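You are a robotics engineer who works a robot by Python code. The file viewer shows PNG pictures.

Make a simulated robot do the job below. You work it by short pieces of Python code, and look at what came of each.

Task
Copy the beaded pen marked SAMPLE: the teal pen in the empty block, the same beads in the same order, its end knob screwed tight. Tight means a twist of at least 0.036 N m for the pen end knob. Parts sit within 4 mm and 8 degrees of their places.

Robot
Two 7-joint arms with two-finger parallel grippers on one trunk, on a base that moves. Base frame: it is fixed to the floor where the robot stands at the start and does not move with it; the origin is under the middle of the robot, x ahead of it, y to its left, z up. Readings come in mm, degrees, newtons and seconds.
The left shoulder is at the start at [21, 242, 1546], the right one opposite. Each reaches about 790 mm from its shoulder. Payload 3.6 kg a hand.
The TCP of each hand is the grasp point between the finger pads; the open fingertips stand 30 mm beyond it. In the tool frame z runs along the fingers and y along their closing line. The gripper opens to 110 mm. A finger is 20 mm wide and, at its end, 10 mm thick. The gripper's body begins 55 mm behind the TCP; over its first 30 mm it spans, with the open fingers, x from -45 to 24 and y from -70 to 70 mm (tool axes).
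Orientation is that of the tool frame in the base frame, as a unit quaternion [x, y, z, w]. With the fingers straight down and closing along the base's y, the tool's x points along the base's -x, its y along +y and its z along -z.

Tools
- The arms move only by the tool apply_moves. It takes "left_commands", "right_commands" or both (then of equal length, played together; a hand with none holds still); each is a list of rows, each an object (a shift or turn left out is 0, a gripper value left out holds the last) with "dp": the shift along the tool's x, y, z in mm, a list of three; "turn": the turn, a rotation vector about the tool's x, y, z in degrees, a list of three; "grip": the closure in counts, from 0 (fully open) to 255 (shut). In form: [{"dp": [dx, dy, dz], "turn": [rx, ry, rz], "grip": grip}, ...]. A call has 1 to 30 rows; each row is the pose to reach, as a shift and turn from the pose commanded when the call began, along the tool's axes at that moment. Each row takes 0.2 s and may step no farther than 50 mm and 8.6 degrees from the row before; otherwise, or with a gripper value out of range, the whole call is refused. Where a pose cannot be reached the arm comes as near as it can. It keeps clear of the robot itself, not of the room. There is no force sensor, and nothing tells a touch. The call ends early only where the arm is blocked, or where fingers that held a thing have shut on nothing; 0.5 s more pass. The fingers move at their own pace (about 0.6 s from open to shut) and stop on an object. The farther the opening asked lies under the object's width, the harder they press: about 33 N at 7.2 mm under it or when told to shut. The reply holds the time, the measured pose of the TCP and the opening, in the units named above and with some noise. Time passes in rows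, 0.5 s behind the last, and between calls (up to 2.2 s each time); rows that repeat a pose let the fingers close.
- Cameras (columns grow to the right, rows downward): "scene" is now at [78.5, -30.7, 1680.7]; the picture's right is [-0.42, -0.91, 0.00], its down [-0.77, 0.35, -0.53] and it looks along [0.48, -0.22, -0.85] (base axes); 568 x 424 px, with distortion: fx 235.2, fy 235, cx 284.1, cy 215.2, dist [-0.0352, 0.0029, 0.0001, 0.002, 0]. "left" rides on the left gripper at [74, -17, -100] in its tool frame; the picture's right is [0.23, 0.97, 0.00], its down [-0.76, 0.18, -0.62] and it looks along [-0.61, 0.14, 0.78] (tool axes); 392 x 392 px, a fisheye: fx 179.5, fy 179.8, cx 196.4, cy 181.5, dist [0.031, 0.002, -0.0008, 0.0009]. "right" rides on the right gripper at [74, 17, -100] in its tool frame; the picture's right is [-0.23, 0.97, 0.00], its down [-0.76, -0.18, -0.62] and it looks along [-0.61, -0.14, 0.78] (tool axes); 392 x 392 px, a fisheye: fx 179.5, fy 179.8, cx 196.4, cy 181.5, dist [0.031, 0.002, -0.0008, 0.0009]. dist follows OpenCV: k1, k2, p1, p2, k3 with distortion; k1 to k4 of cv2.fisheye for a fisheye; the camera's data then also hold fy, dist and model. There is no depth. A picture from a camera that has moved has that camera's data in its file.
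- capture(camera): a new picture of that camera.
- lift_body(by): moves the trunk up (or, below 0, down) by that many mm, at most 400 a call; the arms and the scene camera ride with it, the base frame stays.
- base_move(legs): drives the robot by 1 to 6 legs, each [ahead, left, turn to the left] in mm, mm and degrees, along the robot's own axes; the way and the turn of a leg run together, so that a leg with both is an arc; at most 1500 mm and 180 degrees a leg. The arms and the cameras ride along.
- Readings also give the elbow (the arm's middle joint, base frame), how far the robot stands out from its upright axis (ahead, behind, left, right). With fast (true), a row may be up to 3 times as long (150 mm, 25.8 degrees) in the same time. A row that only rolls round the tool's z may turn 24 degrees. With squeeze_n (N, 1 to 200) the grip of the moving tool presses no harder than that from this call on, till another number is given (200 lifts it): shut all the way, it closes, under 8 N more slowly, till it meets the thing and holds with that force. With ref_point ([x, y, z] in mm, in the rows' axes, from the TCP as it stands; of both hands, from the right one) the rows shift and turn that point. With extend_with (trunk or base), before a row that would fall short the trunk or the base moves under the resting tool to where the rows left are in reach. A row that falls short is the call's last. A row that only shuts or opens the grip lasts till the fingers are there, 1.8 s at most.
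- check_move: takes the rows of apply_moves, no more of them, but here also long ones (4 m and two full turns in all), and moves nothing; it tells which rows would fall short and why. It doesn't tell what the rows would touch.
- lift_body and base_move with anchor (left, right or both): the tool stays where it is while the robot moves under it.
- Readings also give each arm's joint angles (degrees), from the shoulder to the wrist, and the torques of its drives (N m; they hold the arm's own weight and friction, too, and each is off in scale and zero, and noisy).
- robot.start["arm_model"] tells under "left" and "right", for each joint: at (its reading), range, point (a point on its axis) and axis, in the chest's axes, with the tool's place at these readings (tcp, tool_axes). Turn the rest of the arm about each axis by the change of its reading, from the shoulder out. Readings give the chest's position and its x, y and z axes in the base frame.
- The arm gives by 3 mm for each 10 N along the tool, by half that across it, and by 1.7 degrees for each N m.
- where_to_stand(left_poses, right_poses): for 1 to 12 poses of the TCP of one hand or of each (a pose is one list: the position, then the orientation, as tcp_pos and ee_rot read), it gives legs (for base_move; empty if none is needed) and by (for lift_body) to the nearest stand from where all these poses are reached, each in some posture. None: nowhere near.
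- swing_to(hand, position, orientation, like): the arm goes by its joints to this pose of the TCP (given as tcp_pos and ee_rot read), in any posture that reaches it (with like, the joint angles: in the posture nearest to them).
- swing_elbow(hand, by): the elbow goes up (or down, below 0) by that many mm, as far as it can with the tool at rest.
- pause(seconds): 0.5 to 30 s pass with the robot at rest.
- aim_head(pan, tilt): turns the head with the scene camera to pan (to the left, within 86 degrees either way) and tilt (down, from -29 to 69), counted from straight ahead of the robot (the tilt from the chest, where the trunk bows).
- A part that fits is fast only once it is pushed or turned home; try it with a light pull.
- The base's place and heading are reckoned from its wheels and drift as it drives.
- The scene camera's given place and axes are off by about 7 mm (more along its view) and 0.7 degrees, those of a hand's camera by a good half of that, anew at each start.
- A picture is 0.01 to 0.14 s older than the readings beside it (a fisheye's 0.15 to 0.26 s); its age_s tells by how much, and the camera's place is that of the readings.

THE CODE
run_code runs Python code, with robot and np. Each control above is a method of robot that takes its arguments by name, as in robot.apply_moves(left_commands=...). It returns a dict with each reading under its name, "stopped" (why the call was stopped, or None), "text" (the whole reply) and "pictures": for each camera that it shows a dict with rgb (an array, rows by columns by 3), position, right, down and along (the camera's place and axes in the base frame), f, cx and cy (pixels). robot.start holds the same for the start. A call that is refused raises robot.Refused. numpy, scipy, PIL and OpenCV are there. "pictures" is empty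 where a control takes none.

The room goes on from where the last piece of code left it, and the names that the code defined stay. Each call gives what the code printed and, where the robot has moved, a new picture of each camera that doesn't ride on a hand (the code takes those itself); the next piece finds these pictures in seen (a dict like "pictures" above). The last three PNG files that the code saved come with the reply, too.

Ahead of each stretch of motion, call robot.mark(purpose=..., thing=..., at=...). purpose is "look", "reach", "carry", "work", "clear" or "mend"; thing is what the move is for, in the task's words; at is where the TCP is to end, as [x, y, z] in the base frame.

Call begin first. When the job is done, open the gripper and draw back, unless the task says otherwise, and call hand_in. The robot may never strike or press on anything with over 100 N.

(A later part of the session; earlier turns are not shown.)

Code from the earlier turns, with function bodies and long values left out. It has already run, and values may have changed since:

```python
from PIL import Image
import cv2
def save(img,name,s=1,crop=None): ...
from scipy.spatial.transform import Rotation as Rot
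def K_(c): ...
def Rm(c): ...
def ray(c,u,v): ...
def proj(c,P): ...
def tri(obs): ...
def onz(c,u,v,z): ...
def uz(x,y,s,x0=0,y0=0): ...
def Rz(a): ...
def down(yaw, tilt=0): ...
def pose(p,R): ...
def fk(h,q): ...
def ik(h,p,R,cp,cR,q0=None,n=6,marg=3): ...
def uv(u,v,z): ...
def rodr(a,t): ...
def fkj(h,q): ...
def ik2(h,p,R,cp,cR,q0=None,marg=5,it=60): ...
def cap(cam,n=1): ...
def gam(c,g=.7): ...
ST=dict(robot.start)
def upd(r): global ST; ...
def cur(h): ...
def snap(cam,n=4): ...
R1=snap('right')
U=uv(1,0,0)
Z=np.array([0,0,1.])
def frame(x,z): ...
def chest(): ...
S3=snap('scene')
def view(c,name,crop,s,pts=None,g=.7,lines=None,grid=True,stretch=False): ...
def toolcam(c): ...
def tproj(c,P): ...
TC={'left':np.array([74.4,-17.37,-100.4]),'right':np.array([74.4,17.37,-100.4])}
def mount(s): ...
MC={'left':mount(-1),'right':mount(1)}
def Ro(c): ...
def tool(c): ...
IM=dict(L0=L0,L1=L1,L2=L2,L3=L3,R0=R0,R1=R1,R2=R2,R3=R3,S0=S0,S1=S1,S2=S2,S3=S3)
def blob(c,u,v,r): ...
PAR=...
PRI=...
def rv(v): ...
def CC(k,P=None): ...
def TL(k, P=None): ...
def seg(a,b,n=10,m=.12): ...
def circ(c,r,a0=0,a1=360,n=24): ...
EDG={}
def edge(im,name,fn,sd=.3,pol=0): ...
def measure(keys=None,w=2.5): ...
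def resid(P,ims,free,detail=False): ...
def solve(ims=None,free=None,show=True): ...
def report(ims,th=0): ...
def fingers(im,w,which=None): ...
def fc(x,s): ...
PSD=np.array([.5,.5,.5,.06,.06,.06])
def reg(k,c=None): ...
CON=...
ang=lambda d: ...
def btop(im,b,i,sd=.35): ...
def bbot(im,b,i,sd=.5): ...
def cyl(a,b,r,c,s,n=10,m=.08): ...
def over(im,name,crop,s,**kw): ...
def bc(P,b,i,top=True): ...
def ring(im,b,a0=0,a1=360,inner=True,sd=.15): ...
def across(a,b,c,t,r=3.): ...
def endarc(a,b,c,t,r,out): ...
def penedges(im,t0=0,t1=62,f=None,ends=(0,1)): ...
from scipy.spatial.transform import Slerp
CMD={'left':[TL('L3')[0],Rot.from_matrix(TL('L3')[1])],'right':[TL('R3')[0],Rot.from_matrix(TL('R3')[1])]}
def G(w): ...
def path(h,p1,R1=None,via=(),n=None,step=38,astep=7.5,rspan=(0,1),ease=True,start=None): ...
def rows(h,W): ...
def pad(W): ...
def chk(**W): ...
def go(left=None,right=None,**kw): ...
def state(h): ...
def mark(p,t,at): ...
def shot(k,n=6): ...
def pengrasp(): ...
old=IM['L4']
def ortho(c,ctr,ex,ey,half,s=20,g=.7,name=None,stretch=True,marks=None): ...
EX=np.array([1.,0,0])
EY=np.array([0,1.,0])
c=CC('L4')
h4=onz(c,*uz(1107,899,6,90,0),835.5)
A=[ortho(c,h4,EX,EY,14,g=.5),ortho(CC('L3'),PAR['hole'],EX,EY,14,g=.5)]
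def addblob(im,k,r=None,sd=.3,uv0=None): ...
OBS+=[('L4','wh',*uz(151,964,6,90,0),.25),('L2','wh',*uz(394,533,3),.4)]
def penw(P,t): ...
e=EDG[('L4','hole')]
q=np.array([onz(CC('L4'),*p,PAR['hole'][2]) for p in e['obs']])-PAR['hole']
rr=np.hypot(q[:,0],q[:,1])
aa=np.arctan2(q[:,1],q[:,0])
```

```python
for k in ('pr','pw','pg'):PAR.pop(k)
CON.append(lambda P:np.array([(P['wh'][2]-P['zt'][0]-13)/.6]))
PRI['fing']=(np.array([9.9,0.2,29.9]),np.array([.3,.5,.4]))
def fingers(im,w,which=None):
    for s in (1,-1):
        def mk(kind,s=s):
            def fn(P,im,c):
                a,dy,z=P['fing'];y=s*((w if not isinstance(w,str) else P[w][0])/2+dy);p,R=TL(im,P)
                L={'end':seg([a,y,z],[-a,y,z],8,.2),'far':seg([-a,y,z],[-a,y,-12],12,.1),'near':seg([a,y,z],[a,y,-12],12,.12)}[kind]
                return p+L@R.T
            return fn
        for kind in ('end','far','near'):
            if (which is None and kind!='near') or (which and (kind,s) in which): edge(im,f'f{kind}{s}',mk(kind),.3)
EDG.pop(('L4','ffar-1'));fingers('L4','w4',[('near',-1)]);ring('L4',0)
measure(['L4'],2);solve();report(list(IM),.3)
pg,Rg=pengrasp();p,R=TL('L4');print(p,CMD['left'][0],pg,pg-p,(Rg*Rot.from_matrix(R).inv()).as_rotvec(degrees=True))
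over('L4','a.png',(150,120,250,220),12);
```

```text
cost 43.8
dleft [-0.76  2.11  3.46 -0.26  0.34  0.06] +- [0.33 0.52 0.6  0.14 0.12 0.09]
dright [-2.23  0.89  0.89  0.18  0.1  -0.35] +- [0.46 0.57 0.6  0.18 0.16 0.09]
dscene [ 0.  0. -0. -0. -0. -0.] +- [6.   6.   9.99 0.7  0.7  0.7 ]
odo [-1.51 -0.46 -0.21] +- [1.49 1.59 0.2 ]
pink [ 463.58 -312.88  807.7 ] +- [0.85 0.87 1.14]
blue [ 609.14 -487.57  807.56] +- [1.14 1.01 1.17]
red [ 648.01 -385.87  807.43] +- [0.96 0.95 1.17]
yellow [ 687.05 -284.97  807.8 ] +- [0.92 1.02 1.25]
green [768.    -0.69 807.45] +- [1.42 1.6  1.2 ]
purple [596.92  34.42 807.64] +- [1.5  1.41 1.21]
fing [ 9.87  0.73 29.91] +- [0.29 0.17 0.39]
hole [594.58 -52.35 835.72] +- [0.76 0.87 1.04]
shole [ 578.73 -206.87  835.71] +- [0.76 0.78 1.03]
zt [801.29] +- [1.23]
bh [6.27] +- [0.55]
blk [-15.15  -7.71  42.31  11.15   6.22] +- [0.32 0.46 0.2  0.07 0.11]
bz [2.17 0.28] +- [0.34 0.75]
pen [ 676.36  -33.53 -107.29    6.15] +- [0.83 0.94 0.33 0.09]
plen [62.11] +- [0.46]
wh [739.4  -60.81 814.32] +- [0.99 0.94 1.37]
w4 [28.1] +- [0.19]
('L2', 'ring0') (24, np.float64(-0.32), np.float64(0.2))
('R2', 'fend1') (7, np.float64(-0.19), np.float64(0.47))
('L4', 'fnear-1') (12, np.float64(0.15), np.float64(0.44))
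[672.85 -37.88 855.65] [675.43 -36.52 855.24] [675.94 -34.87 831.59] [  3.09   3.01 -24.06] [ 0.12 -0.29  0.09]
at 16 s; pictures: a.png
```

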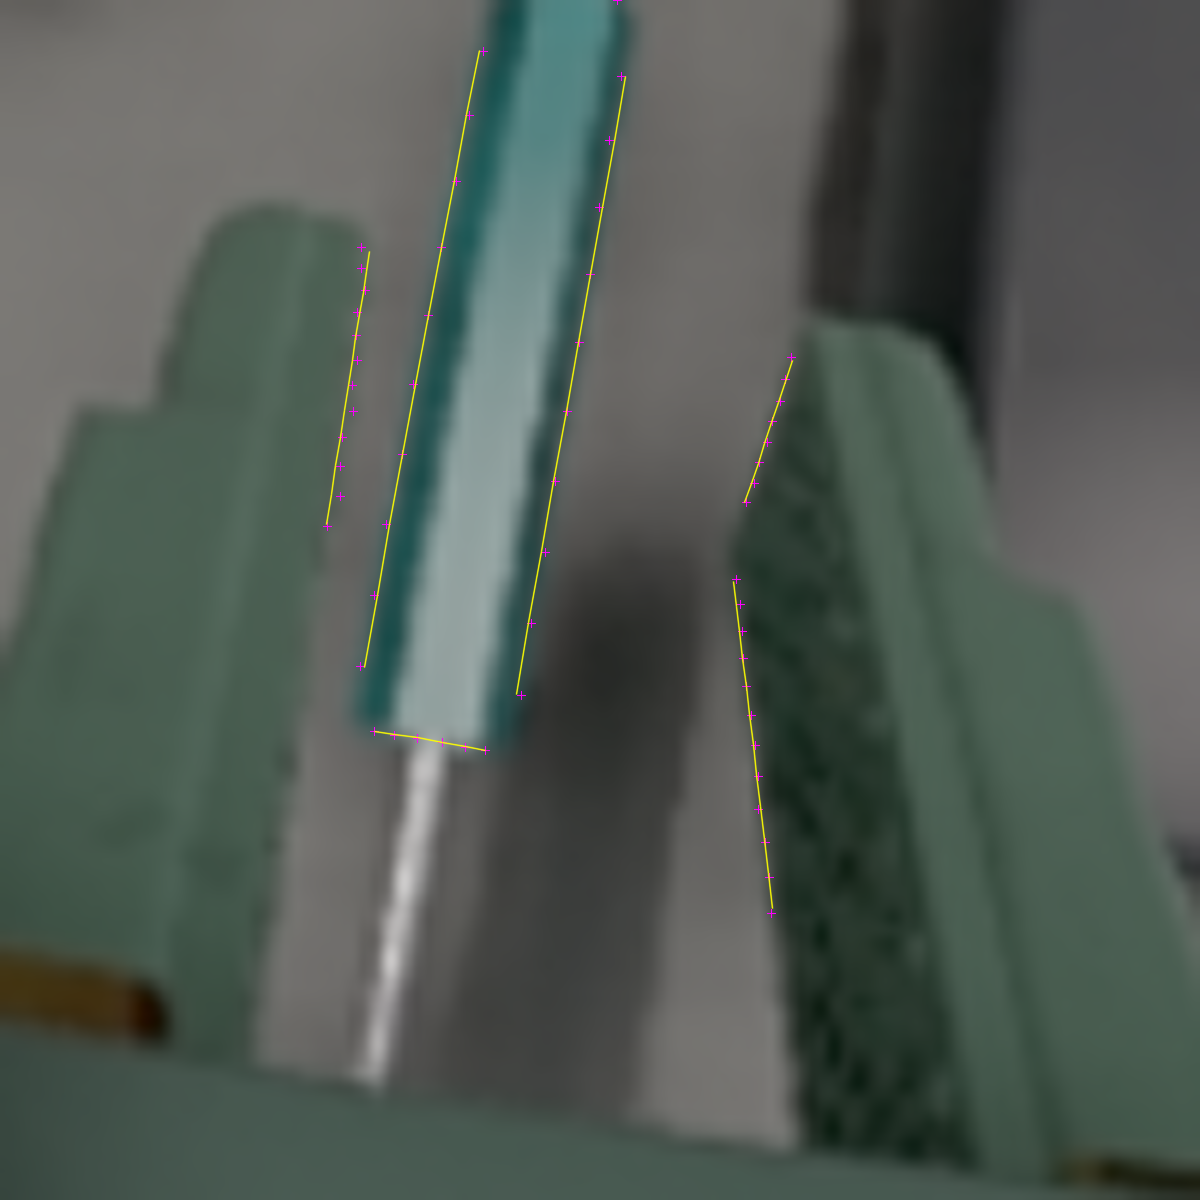

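```python
def sync(k):
    h=IM[k]['cam'];p,R=TL(k);print('sync',h,p-CMD[h][0],(Rot.from_matrix(R)*CMD[h][1].inv()).as_rotvec(degrees=True));CMD[h]=[p,Rot.from_matrix(R)]
sync('L4');pg[2]-=.2;mark('reach','teal pen',pg)
W=path('left',pg,Rg,via=[pg+[0,0,14]],n=4);W[0][2]=G(20)
go(left=W);shot('L5',8)
def std5(im):
    for i in (0,1):btop(im,0,i)
    bbot(im,1,2);btop(im,1,1);ring(im,0)
std5('L5');penedges('L5',28,62)
PAR['w5']=np.array([ST['left_grip_width']]);PRI['w5']=(PAR['w5'].copy(),np.array([.2]));fingers('L5','w5',[('end',1),('far',1)])
measure(['L5'],3);solve(['L5'],['nL5'],show=2);measure(['L5'],1.5);solve();report(['L5'],.3)
pg,Rg=pengrasp();p,R=TL('L5');print(p,CMD['left'][0],pg,pg-p,(Rg*Rot.from_matrix(R).inv()).as_rotvec(degrees=True))
over('L5','a.png',(80,0,330,220),6);
```

```text
sync left [-2.58 -1.36  0.4 ] [-0.12  0.29  0.02]
{'left': 4} every row is in reach
t 16.8 left cmd [675.94 -34.87 831.39] err [ 0.16  3.07 -2.69] [ 0.23  0.18 -0.18] w 19.6 
  q [42.7, 30.5, -55.1, 61.3, 115.7, -80.6, 112.3] tq [12.94, 3.44, 4.3, 4.57, 0.61, 0.38, -0.04] elbow [474.1, 204.0, 1079.1] chest [210.1, -141.5, 1288.6]
L5 cam-derived err [-1.27  1.89 -2.78] [ 0.19  0.13 -0.16]
cost 144.6
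nL5 [ 0.21  0.82  3.53 -0.39 -0.21 -0.04] +- [0.47 0.45 0.36 0.16 0.18 0.11]
cost 61.9
dleft [-0.78  2.11  3.73 -0.24  0.35  0.08] +- [0.31 0.49 0.54 0.13 0.12 0.09]
dright [-2.15  0.91  1.19  0.22  0.07 -0.37] +- [0.45 0.57 0.53 0.18 0.16 0.09]
dscene [-0.  0. -0.  0.  0.  0.] +- [6.   6.   9.99 0.7  0.7  0.7 ]
odo [-1.8  -0.24 -0.21] +- [1.46 1.53 0.2 ]
pink [ 463.42 -312.92  806.82] +- [0.8  0.82 1.06]
blue [ 609.18 -487.83  806.65] +- [1.1  0.99 1.1 ]
red [ 647.98 -385.99  806.53] +- [0.91 0.92 1.09]
yellow [ 687.04 -285.01  806.88] +- [0.84 0.97 1.18]
green [767.85  -0.67 806.53] +- [1.35 1.53 1.13]
purple [596.68  34.51 806.78] +- [1.46 1.32 1.14]
fing [ 9.83  0.62 29.9 ] +- [0.29 0.14 0.39]
hole [594.48 -52.21 834.81] +- [0.67 0.74 0.97]
shole [ 578.63 -206.81  834.8 ] +- [0.68 0.71 0.97]
zt [800.21] +- [1.16]
bh [6.45] +- [0.56]
blk [-15.16  -7.7   42.32  11.09   6.18] +- [0.28 0.41 0.19 0.06 0.09]
bz [2.02 0.36] +- [0.27 0.73]
pen [ 676.35  -33.22 -107.25    6.04] +- [0.71 0.79 0.29 0.07]
plen [62.27] +- [0.4]
wh [739.46 -60.65 813.23] +- [0.85 0.82 1.3 ]
w4 [28.2] +- [0.18]
w5 [19.48] +- [0.19]
('L5', 'fend1') (6, np.float64(-0.15), np.float64(0.27))
('L5', 'ffar1') (8, np.float64(-0.01), np.float64(0.57))
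[675.65 -32.62 832.35] [675.94 -34.87 831.39] [675.93 -34.56 830.51] [ 0.28 -1.94 -1.84] [-0.14 -0.13  0.25]
at 17 s; pictures: scene, a.png
```

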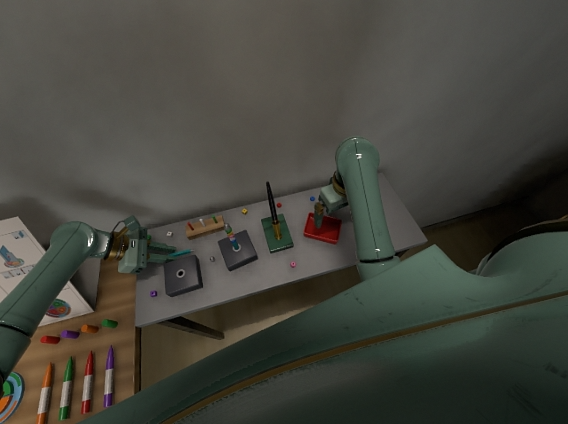

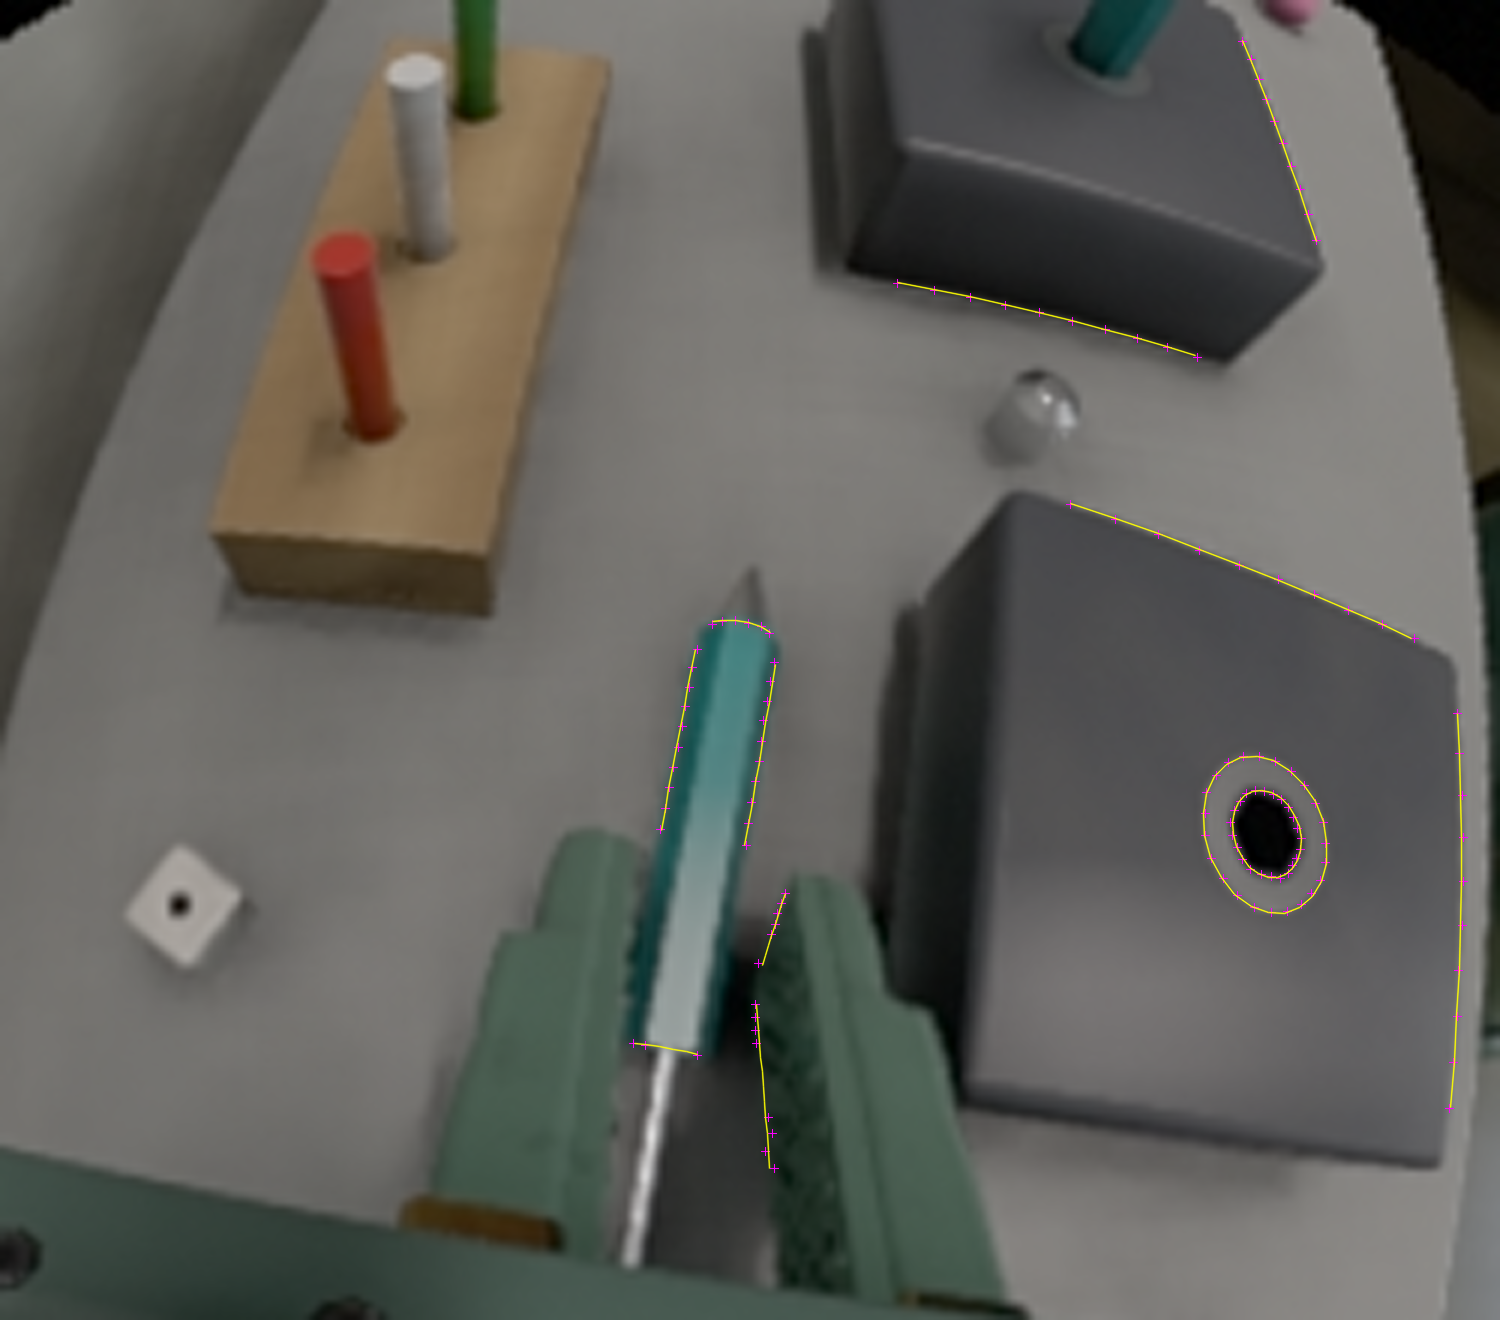

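```python
OBS.append(('L5','wh',*uz(180,904,6,80,0),.25))
sync('L5');mark('reach','teal pen',pg)
p=pg+[0,0.3,0.1];R=CMD['left'][1]
go(left=[[p,R,None],[p,R,255]]);shot('L6',8)
std5('L6');measure(['L6'],3);solve(['L6'],['nL6'],show=False);measure(['L6'],1.5);solve(['L6'],['nL6'],show=2);print(TL('L6')[0])
c=CC('L6');over('L6','a.png',(80,0,330,220),6,lines=[proj(c,cyl(penw(PAR,0),penw(PAR,62),6,c,s,m=0)) for s in (1,-1)]);
```

```text
sync left [-0.3   2.25  0.96] [ 0.14  0.13 -0.22]
{'left': 2} every row is in reach
t 17.5 left cmd [675.93 -34.26 830.61] err [ 3.17  0.26 -1.61] [-0.09 -0.21 -0.05] w 11.3 
  q [42.8, 30.0, -55.0, 60.7, 115.6, -80.5, 111.8] tq [13.4, 2.51, 4.31, 5.28, 0.58, 0.18, 0.01] elbow [473.2, 203.5, 1075.8] chest [209.9, -141.4, 1288.7]
L6 cam-derived err [ 0.32  0.18 -1.9 ] [-0.11 -0.31 -0.  ]
cost 4.5
nL6 [ 1.38 -0.53  0.37 -0.03 -0.04  0.03] +- [0.42 0.37 0.54 0.11 0.14 0.12]
[677.72 -34.69 829.07]
at 18 s; pictures: scene, a.png
```

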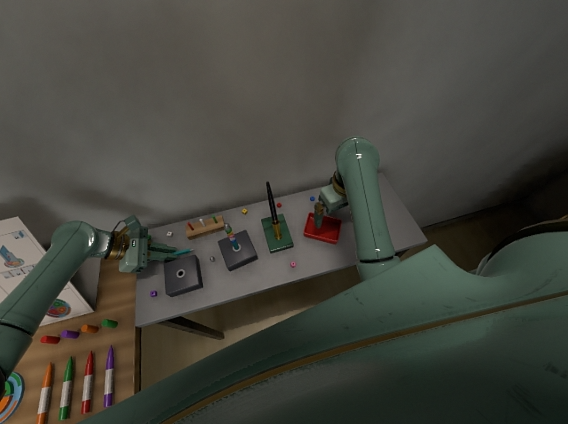

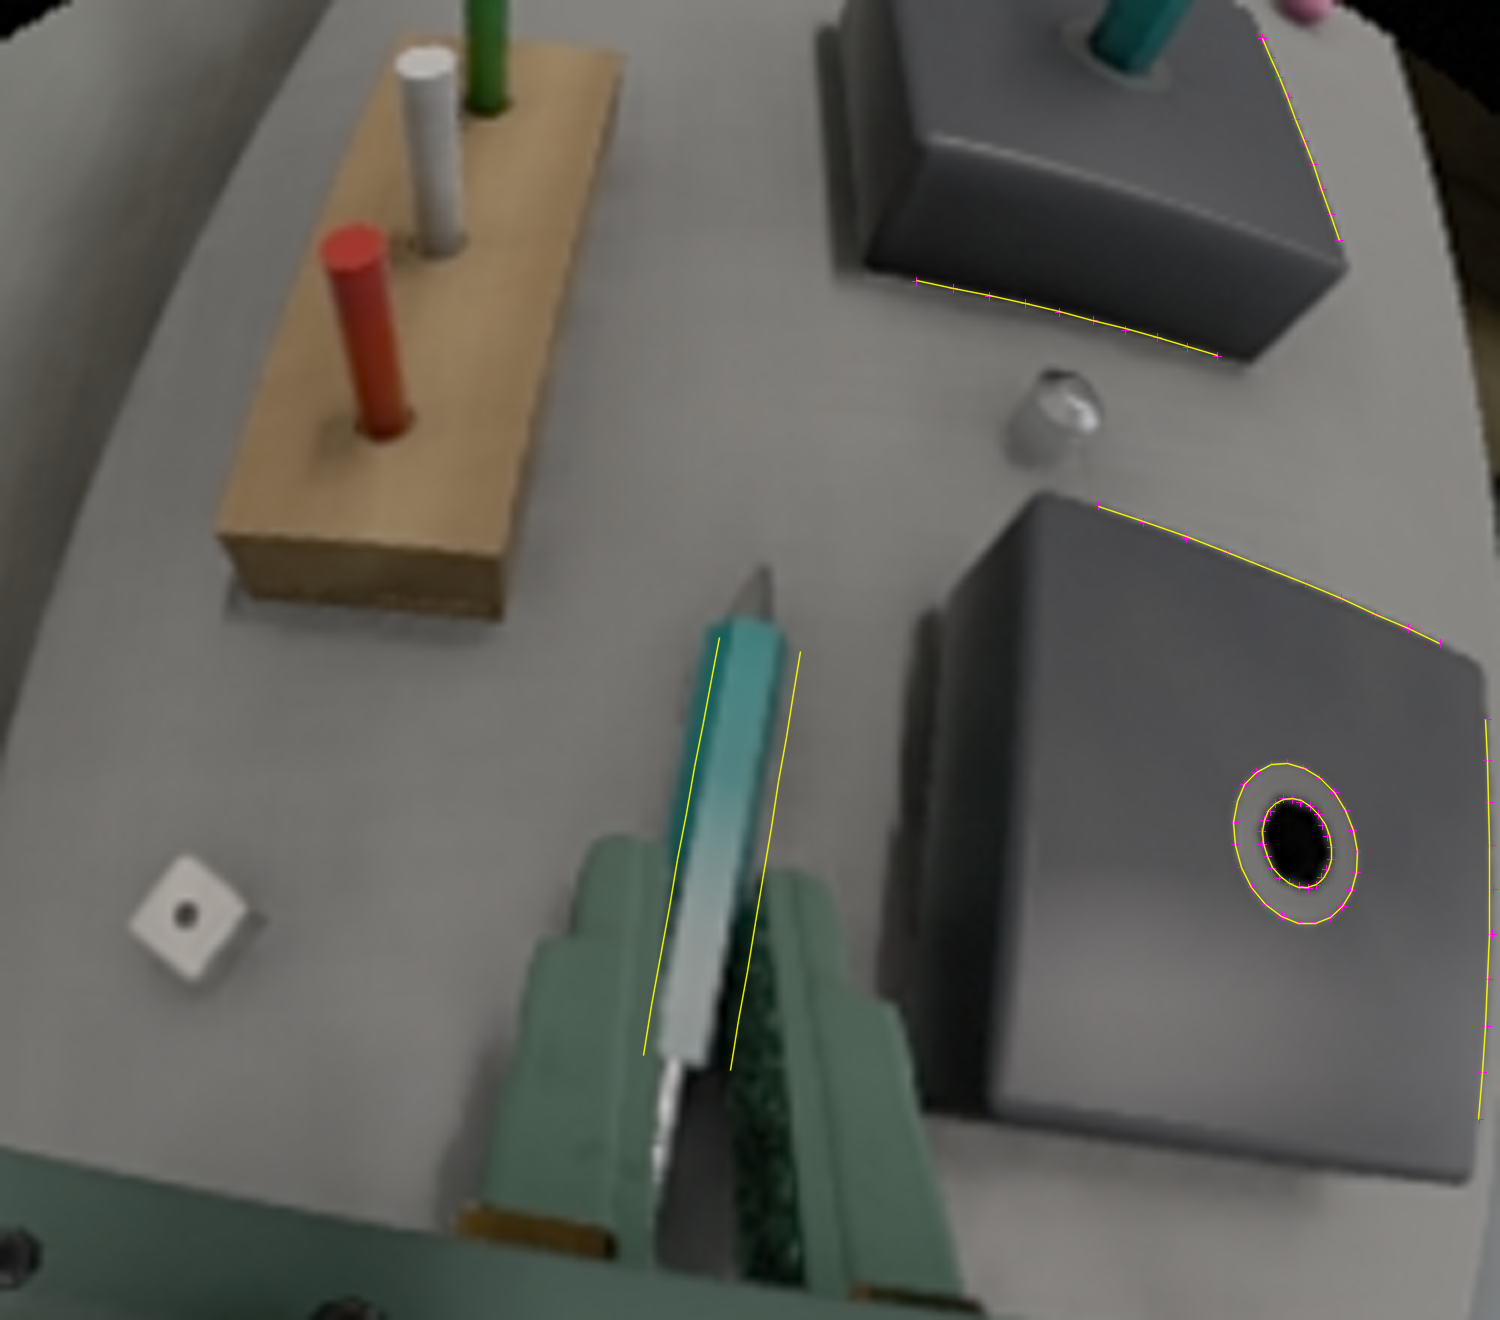

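```python
c=CC('L6');p6,R6=TL('L6');zp=PAR['zt'][0]+5
tipw=onz(c,*uz(765,565,6,80,0),zp);shw=onz(c,*uz(675,1053,6,80,0),zp)
tipT=R6.T@(tipw-p6);shT=R6.T@(shw-p6);print(tipT,shT,np.linalg.norm(tipT-shT))
zt=PAR['zt'][0]
UV=lambda p:Rz(16.3).apply(p)
print('back edge',[UV(onz(CC('R2'),*uz(*a,5,100,60),zt)) for a in [(300,567),(700,545),(1150,527)]],[UV(onz(CC('L5'),*uz(*a,6,80,0),zt)) for a in [(300,50),(120,400)]])
print('wall foot',[UV(onz(CC('R1'),*uz(*a,3),0)) for a in [(300,376),(500,378),(700,393),(100,392)]],[UV(onz(CC('R2'),*uz(*a,3),0)) for a in [(100,388),(200,362)]])
for n,a,b in [('red',(345,254),(855,1195)),('white',(416,70),(724,1207))]:print(n,tri([(CC('L5'),*uz(*a,6,80,0)),(CC('R2'),*uz(*b,14,305,75))]))
print('green',tri([(CC('L4'),*uz(402,76,6,90,0)),(CC('R2'),*uz(580,1215,14,305,75))]))
S6=snap('scene',6)
view(S3,'a.png',(50,180,190,290),9);view(R1,'b.png',(0,100,300,150),5,g=.5);view(S6,'c.png',(280,130,420,260),8);
```

```text
[41.65  0.33 65.97] [-15.29   0.09  18.31] 74.25931496733611
back edge [array([ 761.67, -417.32,  800.21]), array([ 763.41, -234.87,  800.21]), array([765.08,  14.55, 800.21])] [array([764.87, -31.55, 800.21]), array([766.55,  64.06, 800.21])]
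wall foot [array([ 762.63, -854.66,    0.  ]), array([ 773.04, -364.24,    0.  ]), array([781.49,  84.15,  -0.  ]), array([  759.1 , -1567.86,     0.  ])] [array([  747.1 , -1732.51,     0.  ]), array([  763.78, -1316.48,     0.  ])]
red (array([ 707.97, -125.48,  855.26]), [0.3, 0.3])
white (array([ 699.69, -159.87,  855.33]), [0.4, 0.4])
green (array([ 691.13, -193.92,  854.87]), [0.4, 0.4])
at 18 s; pictures: a.png, b.png, c.png
```

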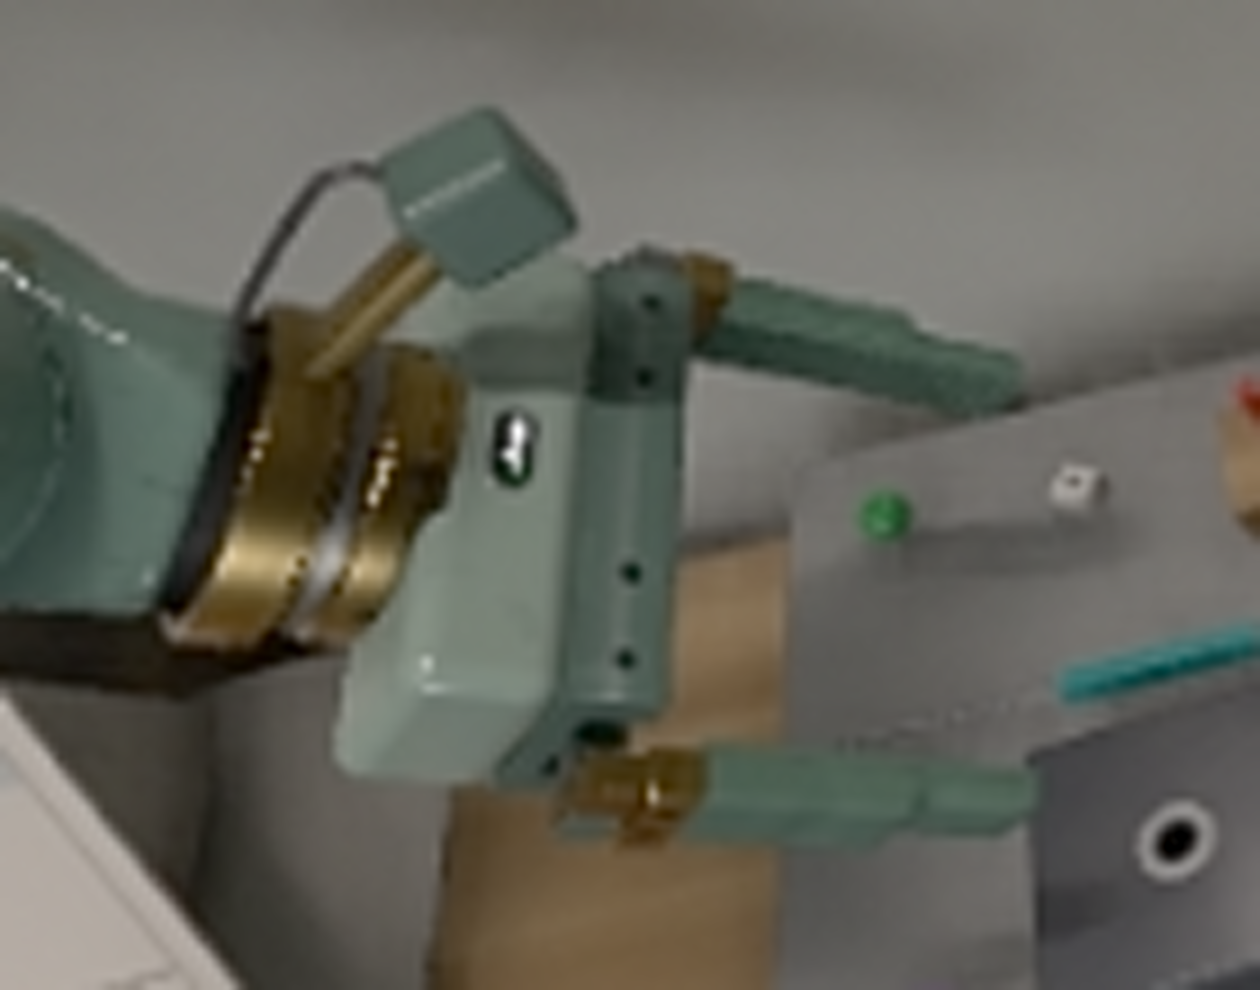

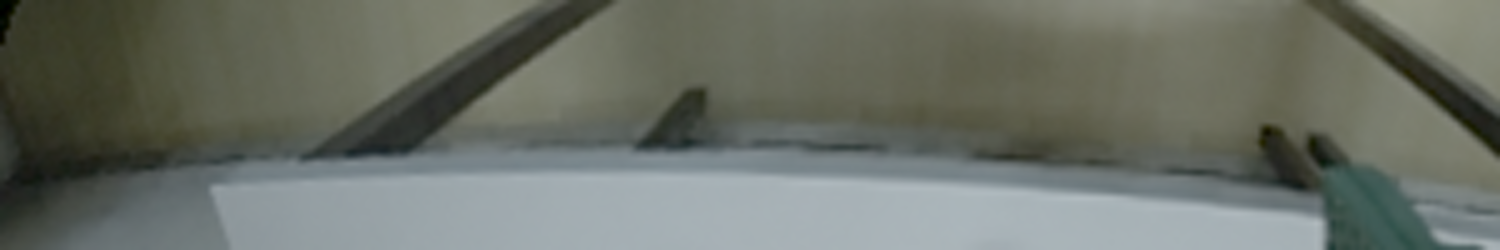

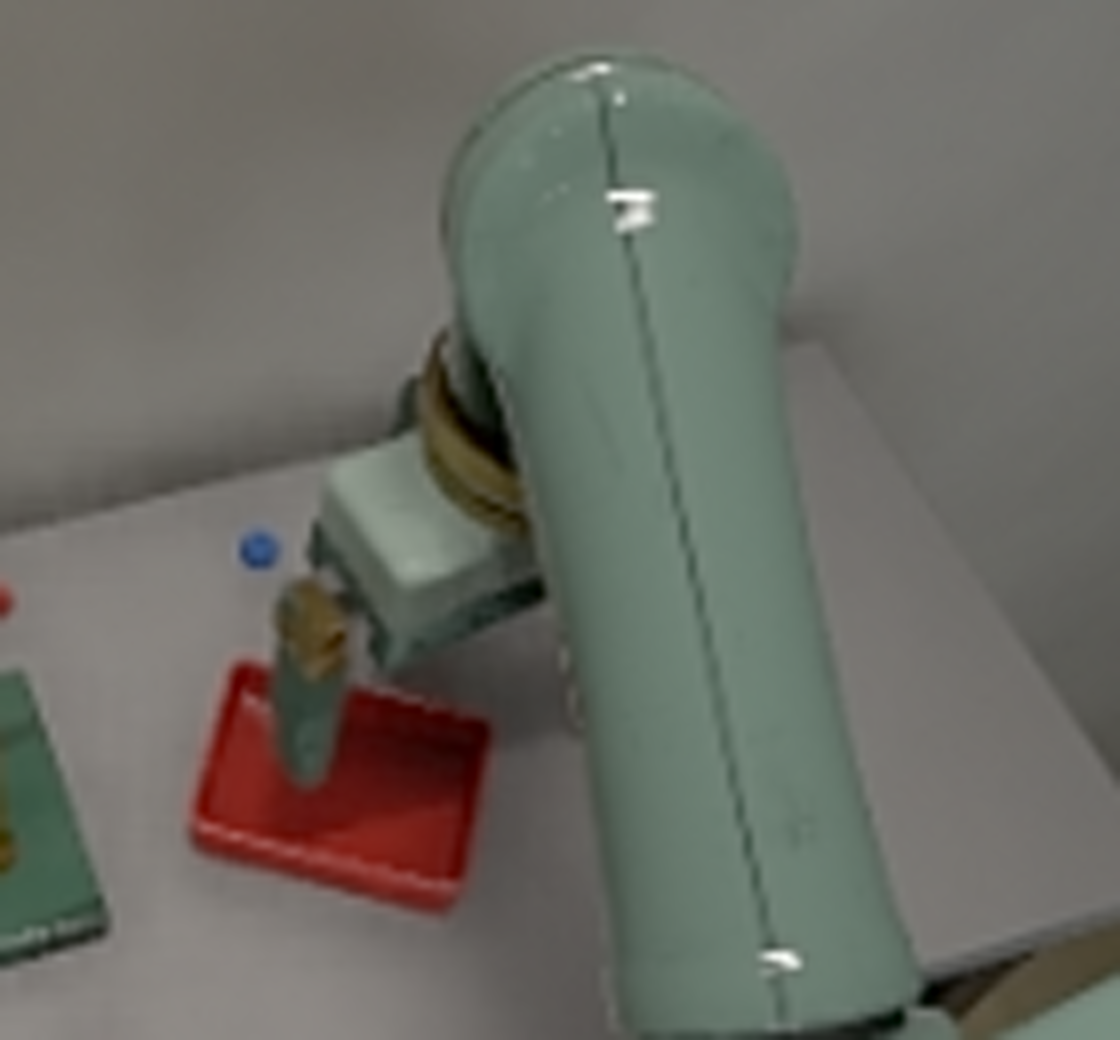

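```python
def boxp(lo,hi,n=5):
    g=np.stack(np.meshgrid(*[np.linspace(a,b,n) for a,b in zip(lo,hi)]),-1).reshape(-1,3);return g
def hand_pts(h,w,load=None):
    a=np.radians(np.arange(0,360,20));cy=lambda r,z:np.stack([r*np.cos(a),r*np.sin(a),0*a+z],1)
    D={'fing':np.vstack([boxp([-10,w/2,15],[10,w/2+10,30],3),boxp([-10,-w/2-10,15],[10,-w/2,30],3),boxp([-10,w/2,-55],[10,w/2+15,15],5),boxp([-10,-w/2-15,-55],[10,-w/2,15],5)]),
       'body':boxp([-45,-70,-115],[24,70,-55],9),'wrist':np.vstack([cy(42,-125),cy(42,-150),cy(50,-175),cy(52,-200),cy(45,-225)]),
       'cam':TC[h]+boxp([-16,-16,-34],[16,16,2],3)@MC[h].T}
    if load is not None:D['load']=load
    return D
def dbox(P,c,yaw,half,top):
    q=np.abs(Rz(-yaw).apply(P-np.r_[c[:2],0]))[:,:2]-half;q=np.c_[q,P[:,2]-top];return np.linalg.norm(np.maximum(q,0),axis=1)+np.minimum(q.max(1),0)
def dseg(P,a,b,r):
    a=np.array(a,float);b=np.array(b,float);t=np.clip((P-a)@(b-a)/((b-a)@(b-a)),0,1);return np.linalg.norm(P-a-t[:,None]*(b-a),axis=1)-r
OBST={'table':lambda P:dbox(P,uv(630,-165,0),-16.3,[137,405],800.3),'wall':lambda P:775-P@U,
'block':lambda P:dbox(P,PAR['hole'],-15.2,[42.3,42.3],835),'sblock':lambda P:dbox(P,PAR['shole'],-7.7,[42.3,42.3],835),
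'sample':lambda P:dseg(P,[578.6,-207,835],[578.6,-207,950],9),'pegs':lambda P:np.minimum(dbox(P,[699.7,-159.9],-13.8,[4,39],856),dbox(P,[699.7,-159.9],-13.8,[20,58],825)),
'deskpen':lambda P:np.minimum(dseg(P,[548,-322,815],[622,-350,975],14),dbox(P,[570,-330],-16,[55,35],818)),'tray':lambda P:dbox(P,[510,-455],-45,[40,50],825),
'sign':lambda P:dbox(P,uv(680,560,0),-16.3,[110,200],1035)}
def clear(h,W,w,load=None,th=25,skip=()):
    D=hand_pts(h,w,load);m={};Wp=[CMD[h]+[None]]+list(W)
    for i in range(1,len(Wp)):
      for f in (.5,1):
        p=Wp[i-1][0]*(1-f)+Wp[i][0]*f;R=Slerp([0,1],Rot.concatenate([Wp[i-1][1],Wp[i][1]]))(f)
        for k,P in D.items():
            Q=p+R.apply(P)
            for o,fn in OBST.items():
                d=fn(Q).min()
                if o not in skip and d<m.get((k,o),(th,))[0]:m[(k,o)]=(round(float(d),1),i-1+f)
    print('clearance',m)
axT=(tipT-shT)/np.linalg.norm(tipT-shT)
def upright(axT,az): # tool rotation with the pen axis straight down and the fingers heading along azimuth az
    d=Rz(az).apply([1,0,0]);zt_=Z-axT*(Z@axT);zt_/=np.linalg.norm(zt_)
    return Rot.from_matrix(np.stack([-Z,d,np.cross(-Z,d)],1)@np.stack([axT,zt_,np.cross(axT,zt_)],1).T)
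Ri=upright(axT,-62);pi_=PAR['hole']+[0,0,9]-Ri.apply(tipT)
p0=CMD['left'][0]
W=path('left',pi_,Ri,via=[p0+[0,0,95],pi_+[25,15,55],pi_+[0,0,35]],rspan=(.07,.93),astep=8.3,ease=False,n=21)
clear('left',W,11,seg(tipT,shT-75*axT,16,0));print(pi_,len(W));chk(left=W)
q=np.array(ST['left_joint angles'])
for p,R,_ in W:
    e,q=ik2('left',p,R,*chest(),q)
print(e,q)
```

```text
clearance {('fing', 'table'): (6.3, 0.5), ('fing', 'block'): (10.3, 0.5), ('wrist', 'sign'): (24.4, 1), ('load', 'table'): (11.9, 0.5), ('load', 'block'): (8.8, 21)}
[583.15 -31.22 918.09] 21
{'left': 21} every row is in reach
0.24288062309002592 [ 19.91  57.84 -54.35 119.65  53.7  -34.03   9.09]
at 18 s; pictures: scene
```

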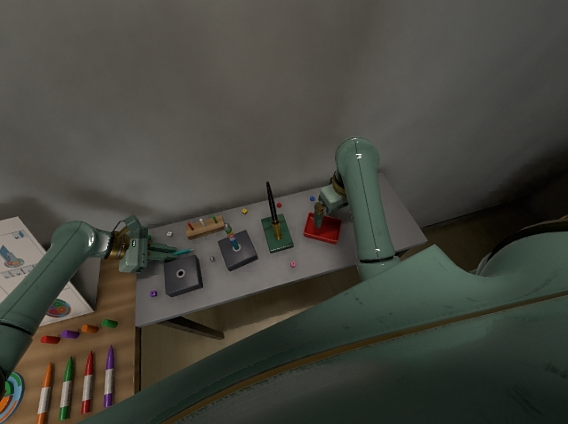

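```python
mark('carry','teal pen',pi_-[0,0,40])
go(left=W);shot('L7',8);shot('S7',8)
c=CC('L7');p,R=TL('L7')
view(c,'a.png',(0,0,392,260),4,pts=proj(c,[p+R@tipT,p+R@shT,PAR['hole'],PAR['shole']]),lines=[proj(c,[bc(PAR,0,i%4) for i in range(5)])]);
```

```text
{'left': 21} every row is in reach
t 22.3 left cmd [583.15 -31.22 918.09] err [ 1.55 -0.08 -1.29] [-0.17 -0.14  0.09] w 11.3 
  q [20.4, 58.2, -55.7, 119.5, 51.6, -32.8, 10.6] tq [6.58, 6.15, 5.29, 6.05, 0.06, 0.76, 0.02] elbow [367.7, 332.8, 1114.9] chest [209.9, -141.4, 1288.7]
L7 cam-derived err [ 1.04 -1.54 -0.82] [-0.19 -0.29  0.28]
at 22 s; pictures: scene, a.png
```

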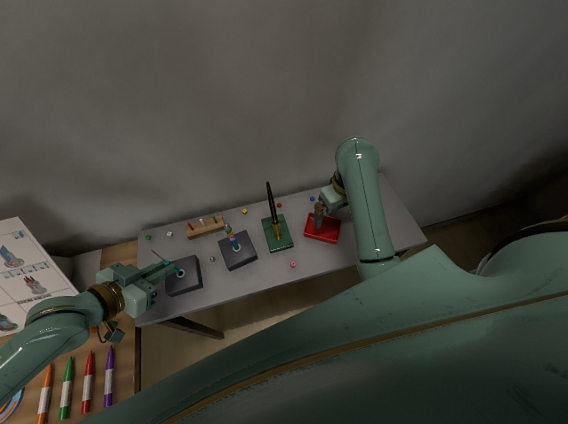

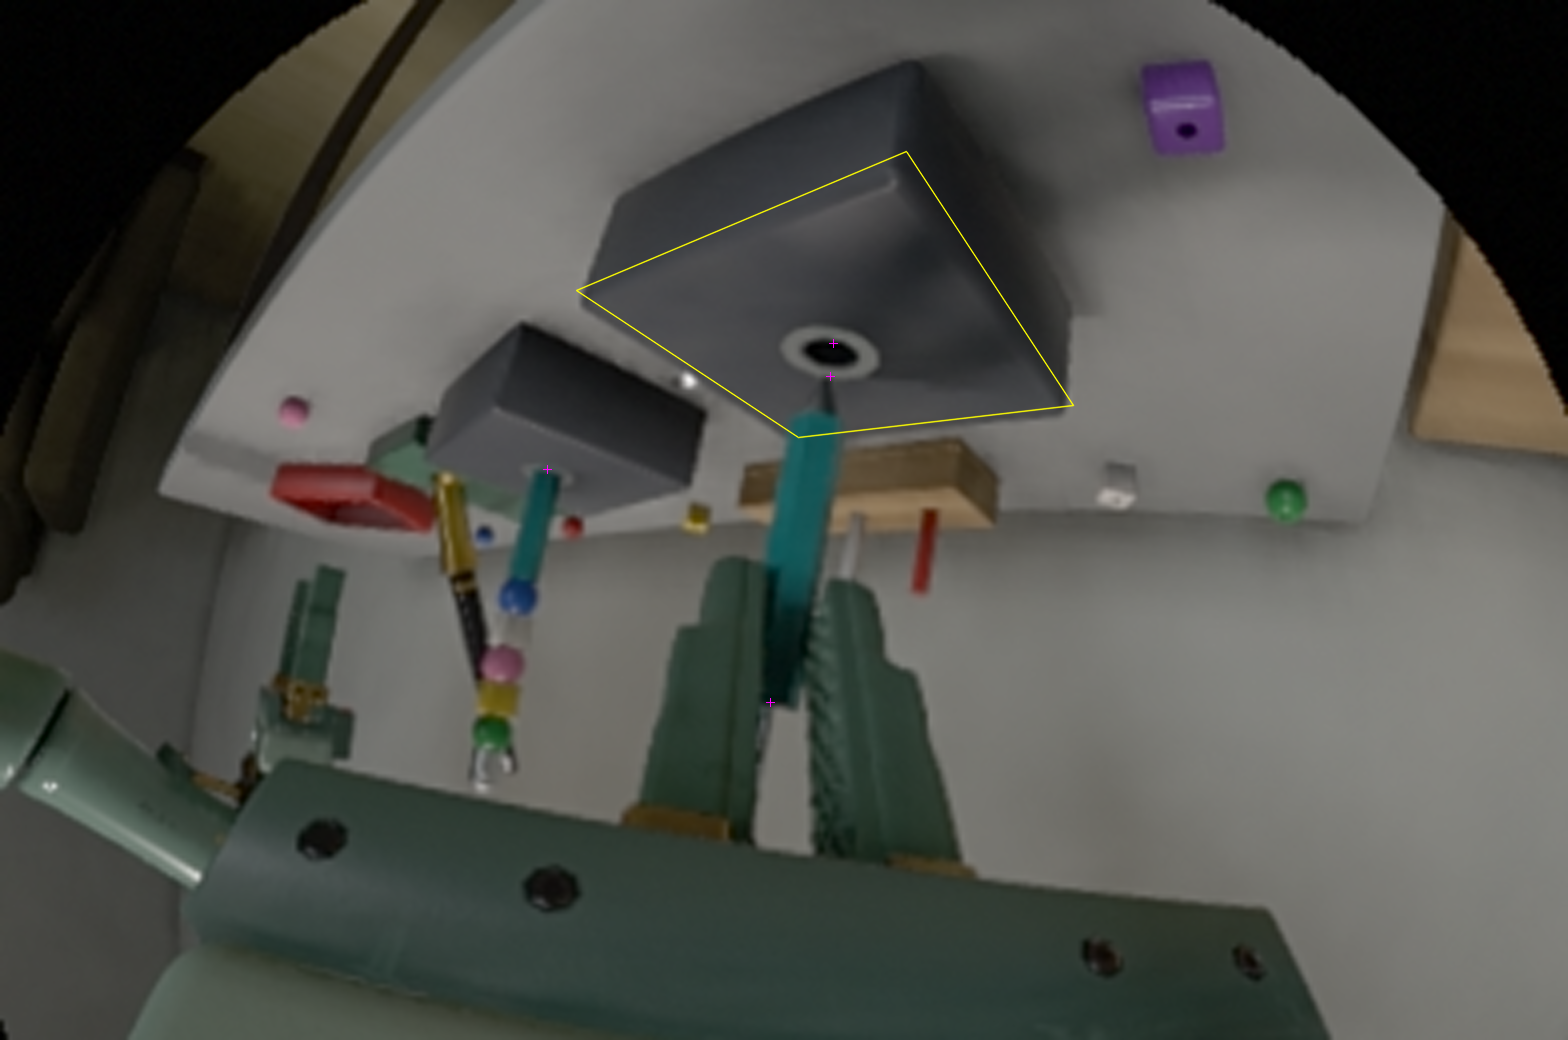

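```python
PAR['sblue']=np.array([578.5,-207,884.5]);PAR['spink']=np.array([578.5,-207,910.5]);PAR['sgreen']=np.array([578.5,-207,936.5])
for k,p in dict(pink=(293,411),blue=(485,535),red=(573,527),green=(1286,500),yellow=(697,518)).items():addblob('L7',k,uv0=uz(*p,4),sd=.3 if k!='yellow' else .5)
for k,p in dict(sblue=(518,597),spink=(502,664),sgreen=(492,733)).items():OBS.append(('L7',k,*uz(*p,4),.4))
for k,a,b in [('sblue',(628,358),(722,660)),('spink',(667,268),(860,745)),('sgreen',(712,165),(1005,843))]:OBS+=[('L3',k,*uz(*a,7,130,0),1.),('R2',k,*uz(*b,14,305,75),.7)]
OBS.append(('L7','hole',*uz(831,352,4),.5))
solve(['L7'],['nL7'],show=2)
ring('L7',0);bbot('L7',0,1);bbot('L7',1,1);bbot('L7',1,2)
measure(['L7'],2)
for k in ('pink','red','green','yellow','purple'):
    addblob('S7',k,r=2.6,uv0={'pink':(292.6,264),'red':(278.5,204.7),'green':(147.8,237),'yellow':(244.6,211),'purple':(153,293.5)}[k],sd=.25) if k!='purple' else addblob('S3',k,r=3,uv0=(153,293.5))
for k in ('pink','red','green','yellow'):addblob('S3',k,r=2.6,uv0={'pink':(292.6,264),'red':(278.5,204.7),'green':(147.8,237),'yellow':(244.6,211)}[k],sd=.25)
solve(['S7','S3'],['nS7','nS3','dscene'],show=2)
ring('S3',0,inner=False,sd=.3);ring('S7',0,inner=False,sd=.3);measure(['S3','S7'],1.5)
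solve(show=False);measure(['L7','S3','S7'],1.5);solve(show=2);report(list(IM),.35)
p,R=TL('L7');print('tip',p+R@tipT,'sh',p+R@shT,PAR['hole'])
c=CC('S7');view(c,'b.png',(140,240,200,290),20,pts=proj(c,[p+R@tipT,p+R@shT,p+R@(shT-70*axT),p+R@(shT-35*axT),PAR['hole']]))
c=CC('L7');over('L7','a.png',(130,0,290,200),7,lines=[proj(c,[p+R@tipT,p+R@shT])]);
```

```text
L7 pink blob off [-0.12  0.85]
L7 blue blob off [-1.33  0.9 ]
L7 red blob off [-0.28  0.42]
L7 green blob off [-0.05  0.63]
L7 yellow blob off [-0.34  0.72]
cost 9.4
nL7 [-0.85  2.31 -1.37  0.21  0.08 -0.02] +- [0.57 0.62 0.61 0.09 0.1  0.09]
S7 pink blob off [0.15 0.  ]
S7 red blob off [ 0.06 -0.26]
S7 green blob off [-0.29 -0.24]
S7 yellow blob off [-0.5  -0.33]
S3 purple blob off [-0.26 -0.38]
S3 pink blob off [ 0.05 -0.05]
S3 red blob off [ 0.01 -0.27]
S3 green blob off [-0.23 -0.21]
S3 yellow blob off [-0.53 -0.34]
cost 5.7
nS7 [-0.09  0.06  0.1   0.03  0.01 -0.01] +- [1.09 1.11 1.1  0.12 0.12 0.12]
nS3 [ 0.02 -0.02 -0.2   0.02 -0.   -0.  ] +- [1.09 1.11 1.1  0.12 0.12 0.12]
dscene [ 0.18  3.28  3.34 -1.05 -0.65  0.7 ] +- [3.51 3.82 1.99 0.32 0.3  0.14]
cost 76.4
dleft [-0.69  2.13  3.42 -0.21  0.33  0.08] +- [0.26 0.44 0.52 0.1  0.1  0.07]
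dright [-2.18  0.8   0.89  0.19  0.08 -0.35] +- [0.42 0.55 0.51 0.17 0.14 0.09]
dscene [-1.09  2.33  3.83 -1.08 -0.55  0.71] +- [3.1  3.37 1.98 0.29 0.27 0.17]
odo [-1.31 -0.73 -0.25] +- [1.31 1.41 0.17]
pink [ 463.64 -313.1   807.46] +- [0.68 0.75 0.83]
blue [ 608.88 -487.81  807.49] +- [0.98 0.93 0.89]
red [ 648.2  -385.95  807.2 ] +- [0.78 0.84 0.88]
yellow [ 687.28 -284.82  807.81] +- [0.74 0.82 0.95]
green [767.82  -1.81 807.12] +- [1.04 0.87 0.9 ]
purple [596.89  34.13 807.61] +- [1.05 0.94 0.96]
fing [ 9.71  0.67 29.84] +- [0.31 0.13 0.39]
hole [594.64 -52.47 835.37] +- [0.56 0.63 0.75]
shole [ 578.81 -206.96  835.35] +- [0.58 0.64 0.76]
zt [800.9] +- [0.98]
bh [6.47] +- [0.56]
blk [-15.16  -7.71  42.21  11.06   6.18] +- [0.24 0.36 0.17 0.05 0.07]
bz [1.85 0.04] +- [0.24 0.66]
pen [ 676.4   -33.49 -107.23    6.03] +- [0.6  0.68 0.28 0.07]
plen [62.18] +- [0.38]
wh [739.39 -60.83 813.91] +- [0.73 0.7  1.14]
w4 [28.15] +- [0.17]
w5 [19.45] +- [0.2]
sblue [ 578.65 -206.82  885.53] +- [0.8  1.34 0.94]
spink [ 577.98 -206.88  911.98] +- [0.8  1.34 0.91]
sgreen [ 578.58 -206.1   938.31] +- [0.78 1.37 0.9 ]
nL0 [-0.09  0.2  -0.06 -0.04 -0.04 -0.  ] +- [1.09 1.12 1.12 0.12 0.12 0.13]
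nL1 [ 0.5   0.06  0.09 -0.04  0.04 -0.11] +- [1.1  1.14 1.1  0.12 0.13 0.13]
nL2 [-0.99  0.67  0.54  0.08  0.06 -0.09] +- [0.86 0.95 0.87 0.12 0.12 0.1 ]
nL3 [ 2.2   0.04 -0.25 -0.04 -0.03  0.05] +- [0.72 0.68 0.67 0.11 0.12 0.09]
nR0 [ 0.82 -0.19 -0.18  0.07  0.04  0.03] +- [1.02 1.05 1.   0.12 0.12 0.12]
nR1 [-0.61 -0.39 -1.23 -0.02  0.09  0.02] +- [0.98 1.01 1.   0.11 0.13 0.12]
nR2 [-1.39  0.29 -0.93 -0.    0.07  0.08] +- [0.94 0.9  0.85 0.11 0.12 0.11]
nR3 [ 0.6  -0.43 -1.33 -0.03  0.05  0.03] +- [0.83 0.91 0.78 0.13 0.14 0.12]
nS3 [-0.02  0.02 -0.08  0.02 -0.    0.  ] +- [1.07 1.1  1.07 0.12 0.12 0.12]
nL4 [-0.17 -1.12  0.11 -0.   -0.08  0.07] +- [0.62 0.65 0.61 0.11 0.12 0.09]
nL5 [ 1.04  0.15  3.89 -0.03  0.   -0.08] +- [0.62 0.65 0.63 0.11 0.12 0.1 ]
nL6 [ 1.45 -0.79  0.47 -0.02 -0.02  0.03] +- [0.66 0.67 0.73 0.12 0.14 0.12]
nL7 [-0.46  2.14 -1.02  0.1   0.06 -0.06] +- [0.69 0.81 0.79 0.11 0.12 0.11]
nS7 [ 0.    0.04 -0.01  0.03  0.01 -0.01] +- [1.07 1.1  1.07 0.12 0.12 0.12]
('L3', 'spink') [ 0.3  -0.44]
('L3', 'sgreen') [ 0.   -0.53]
('L2', 'ring0') (24, np.float64(-0.37), np.float64(0.2))
('R2', 'fend1') (7, np.float64(-0.2), np.float64(0.47))
('L4', 'fnear-1') (12, np.float64(0.18), np.float64(0.44))
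('L5', 'ffar1') (8, np.float64(-0.03), np.float64(0.58))
tip [595.32 -51.75 841.8 ] sh [595.02 -51.64 916.05] [594.64 -52.47 835.37]
at 22 s; pictures: b.png, a.png
```

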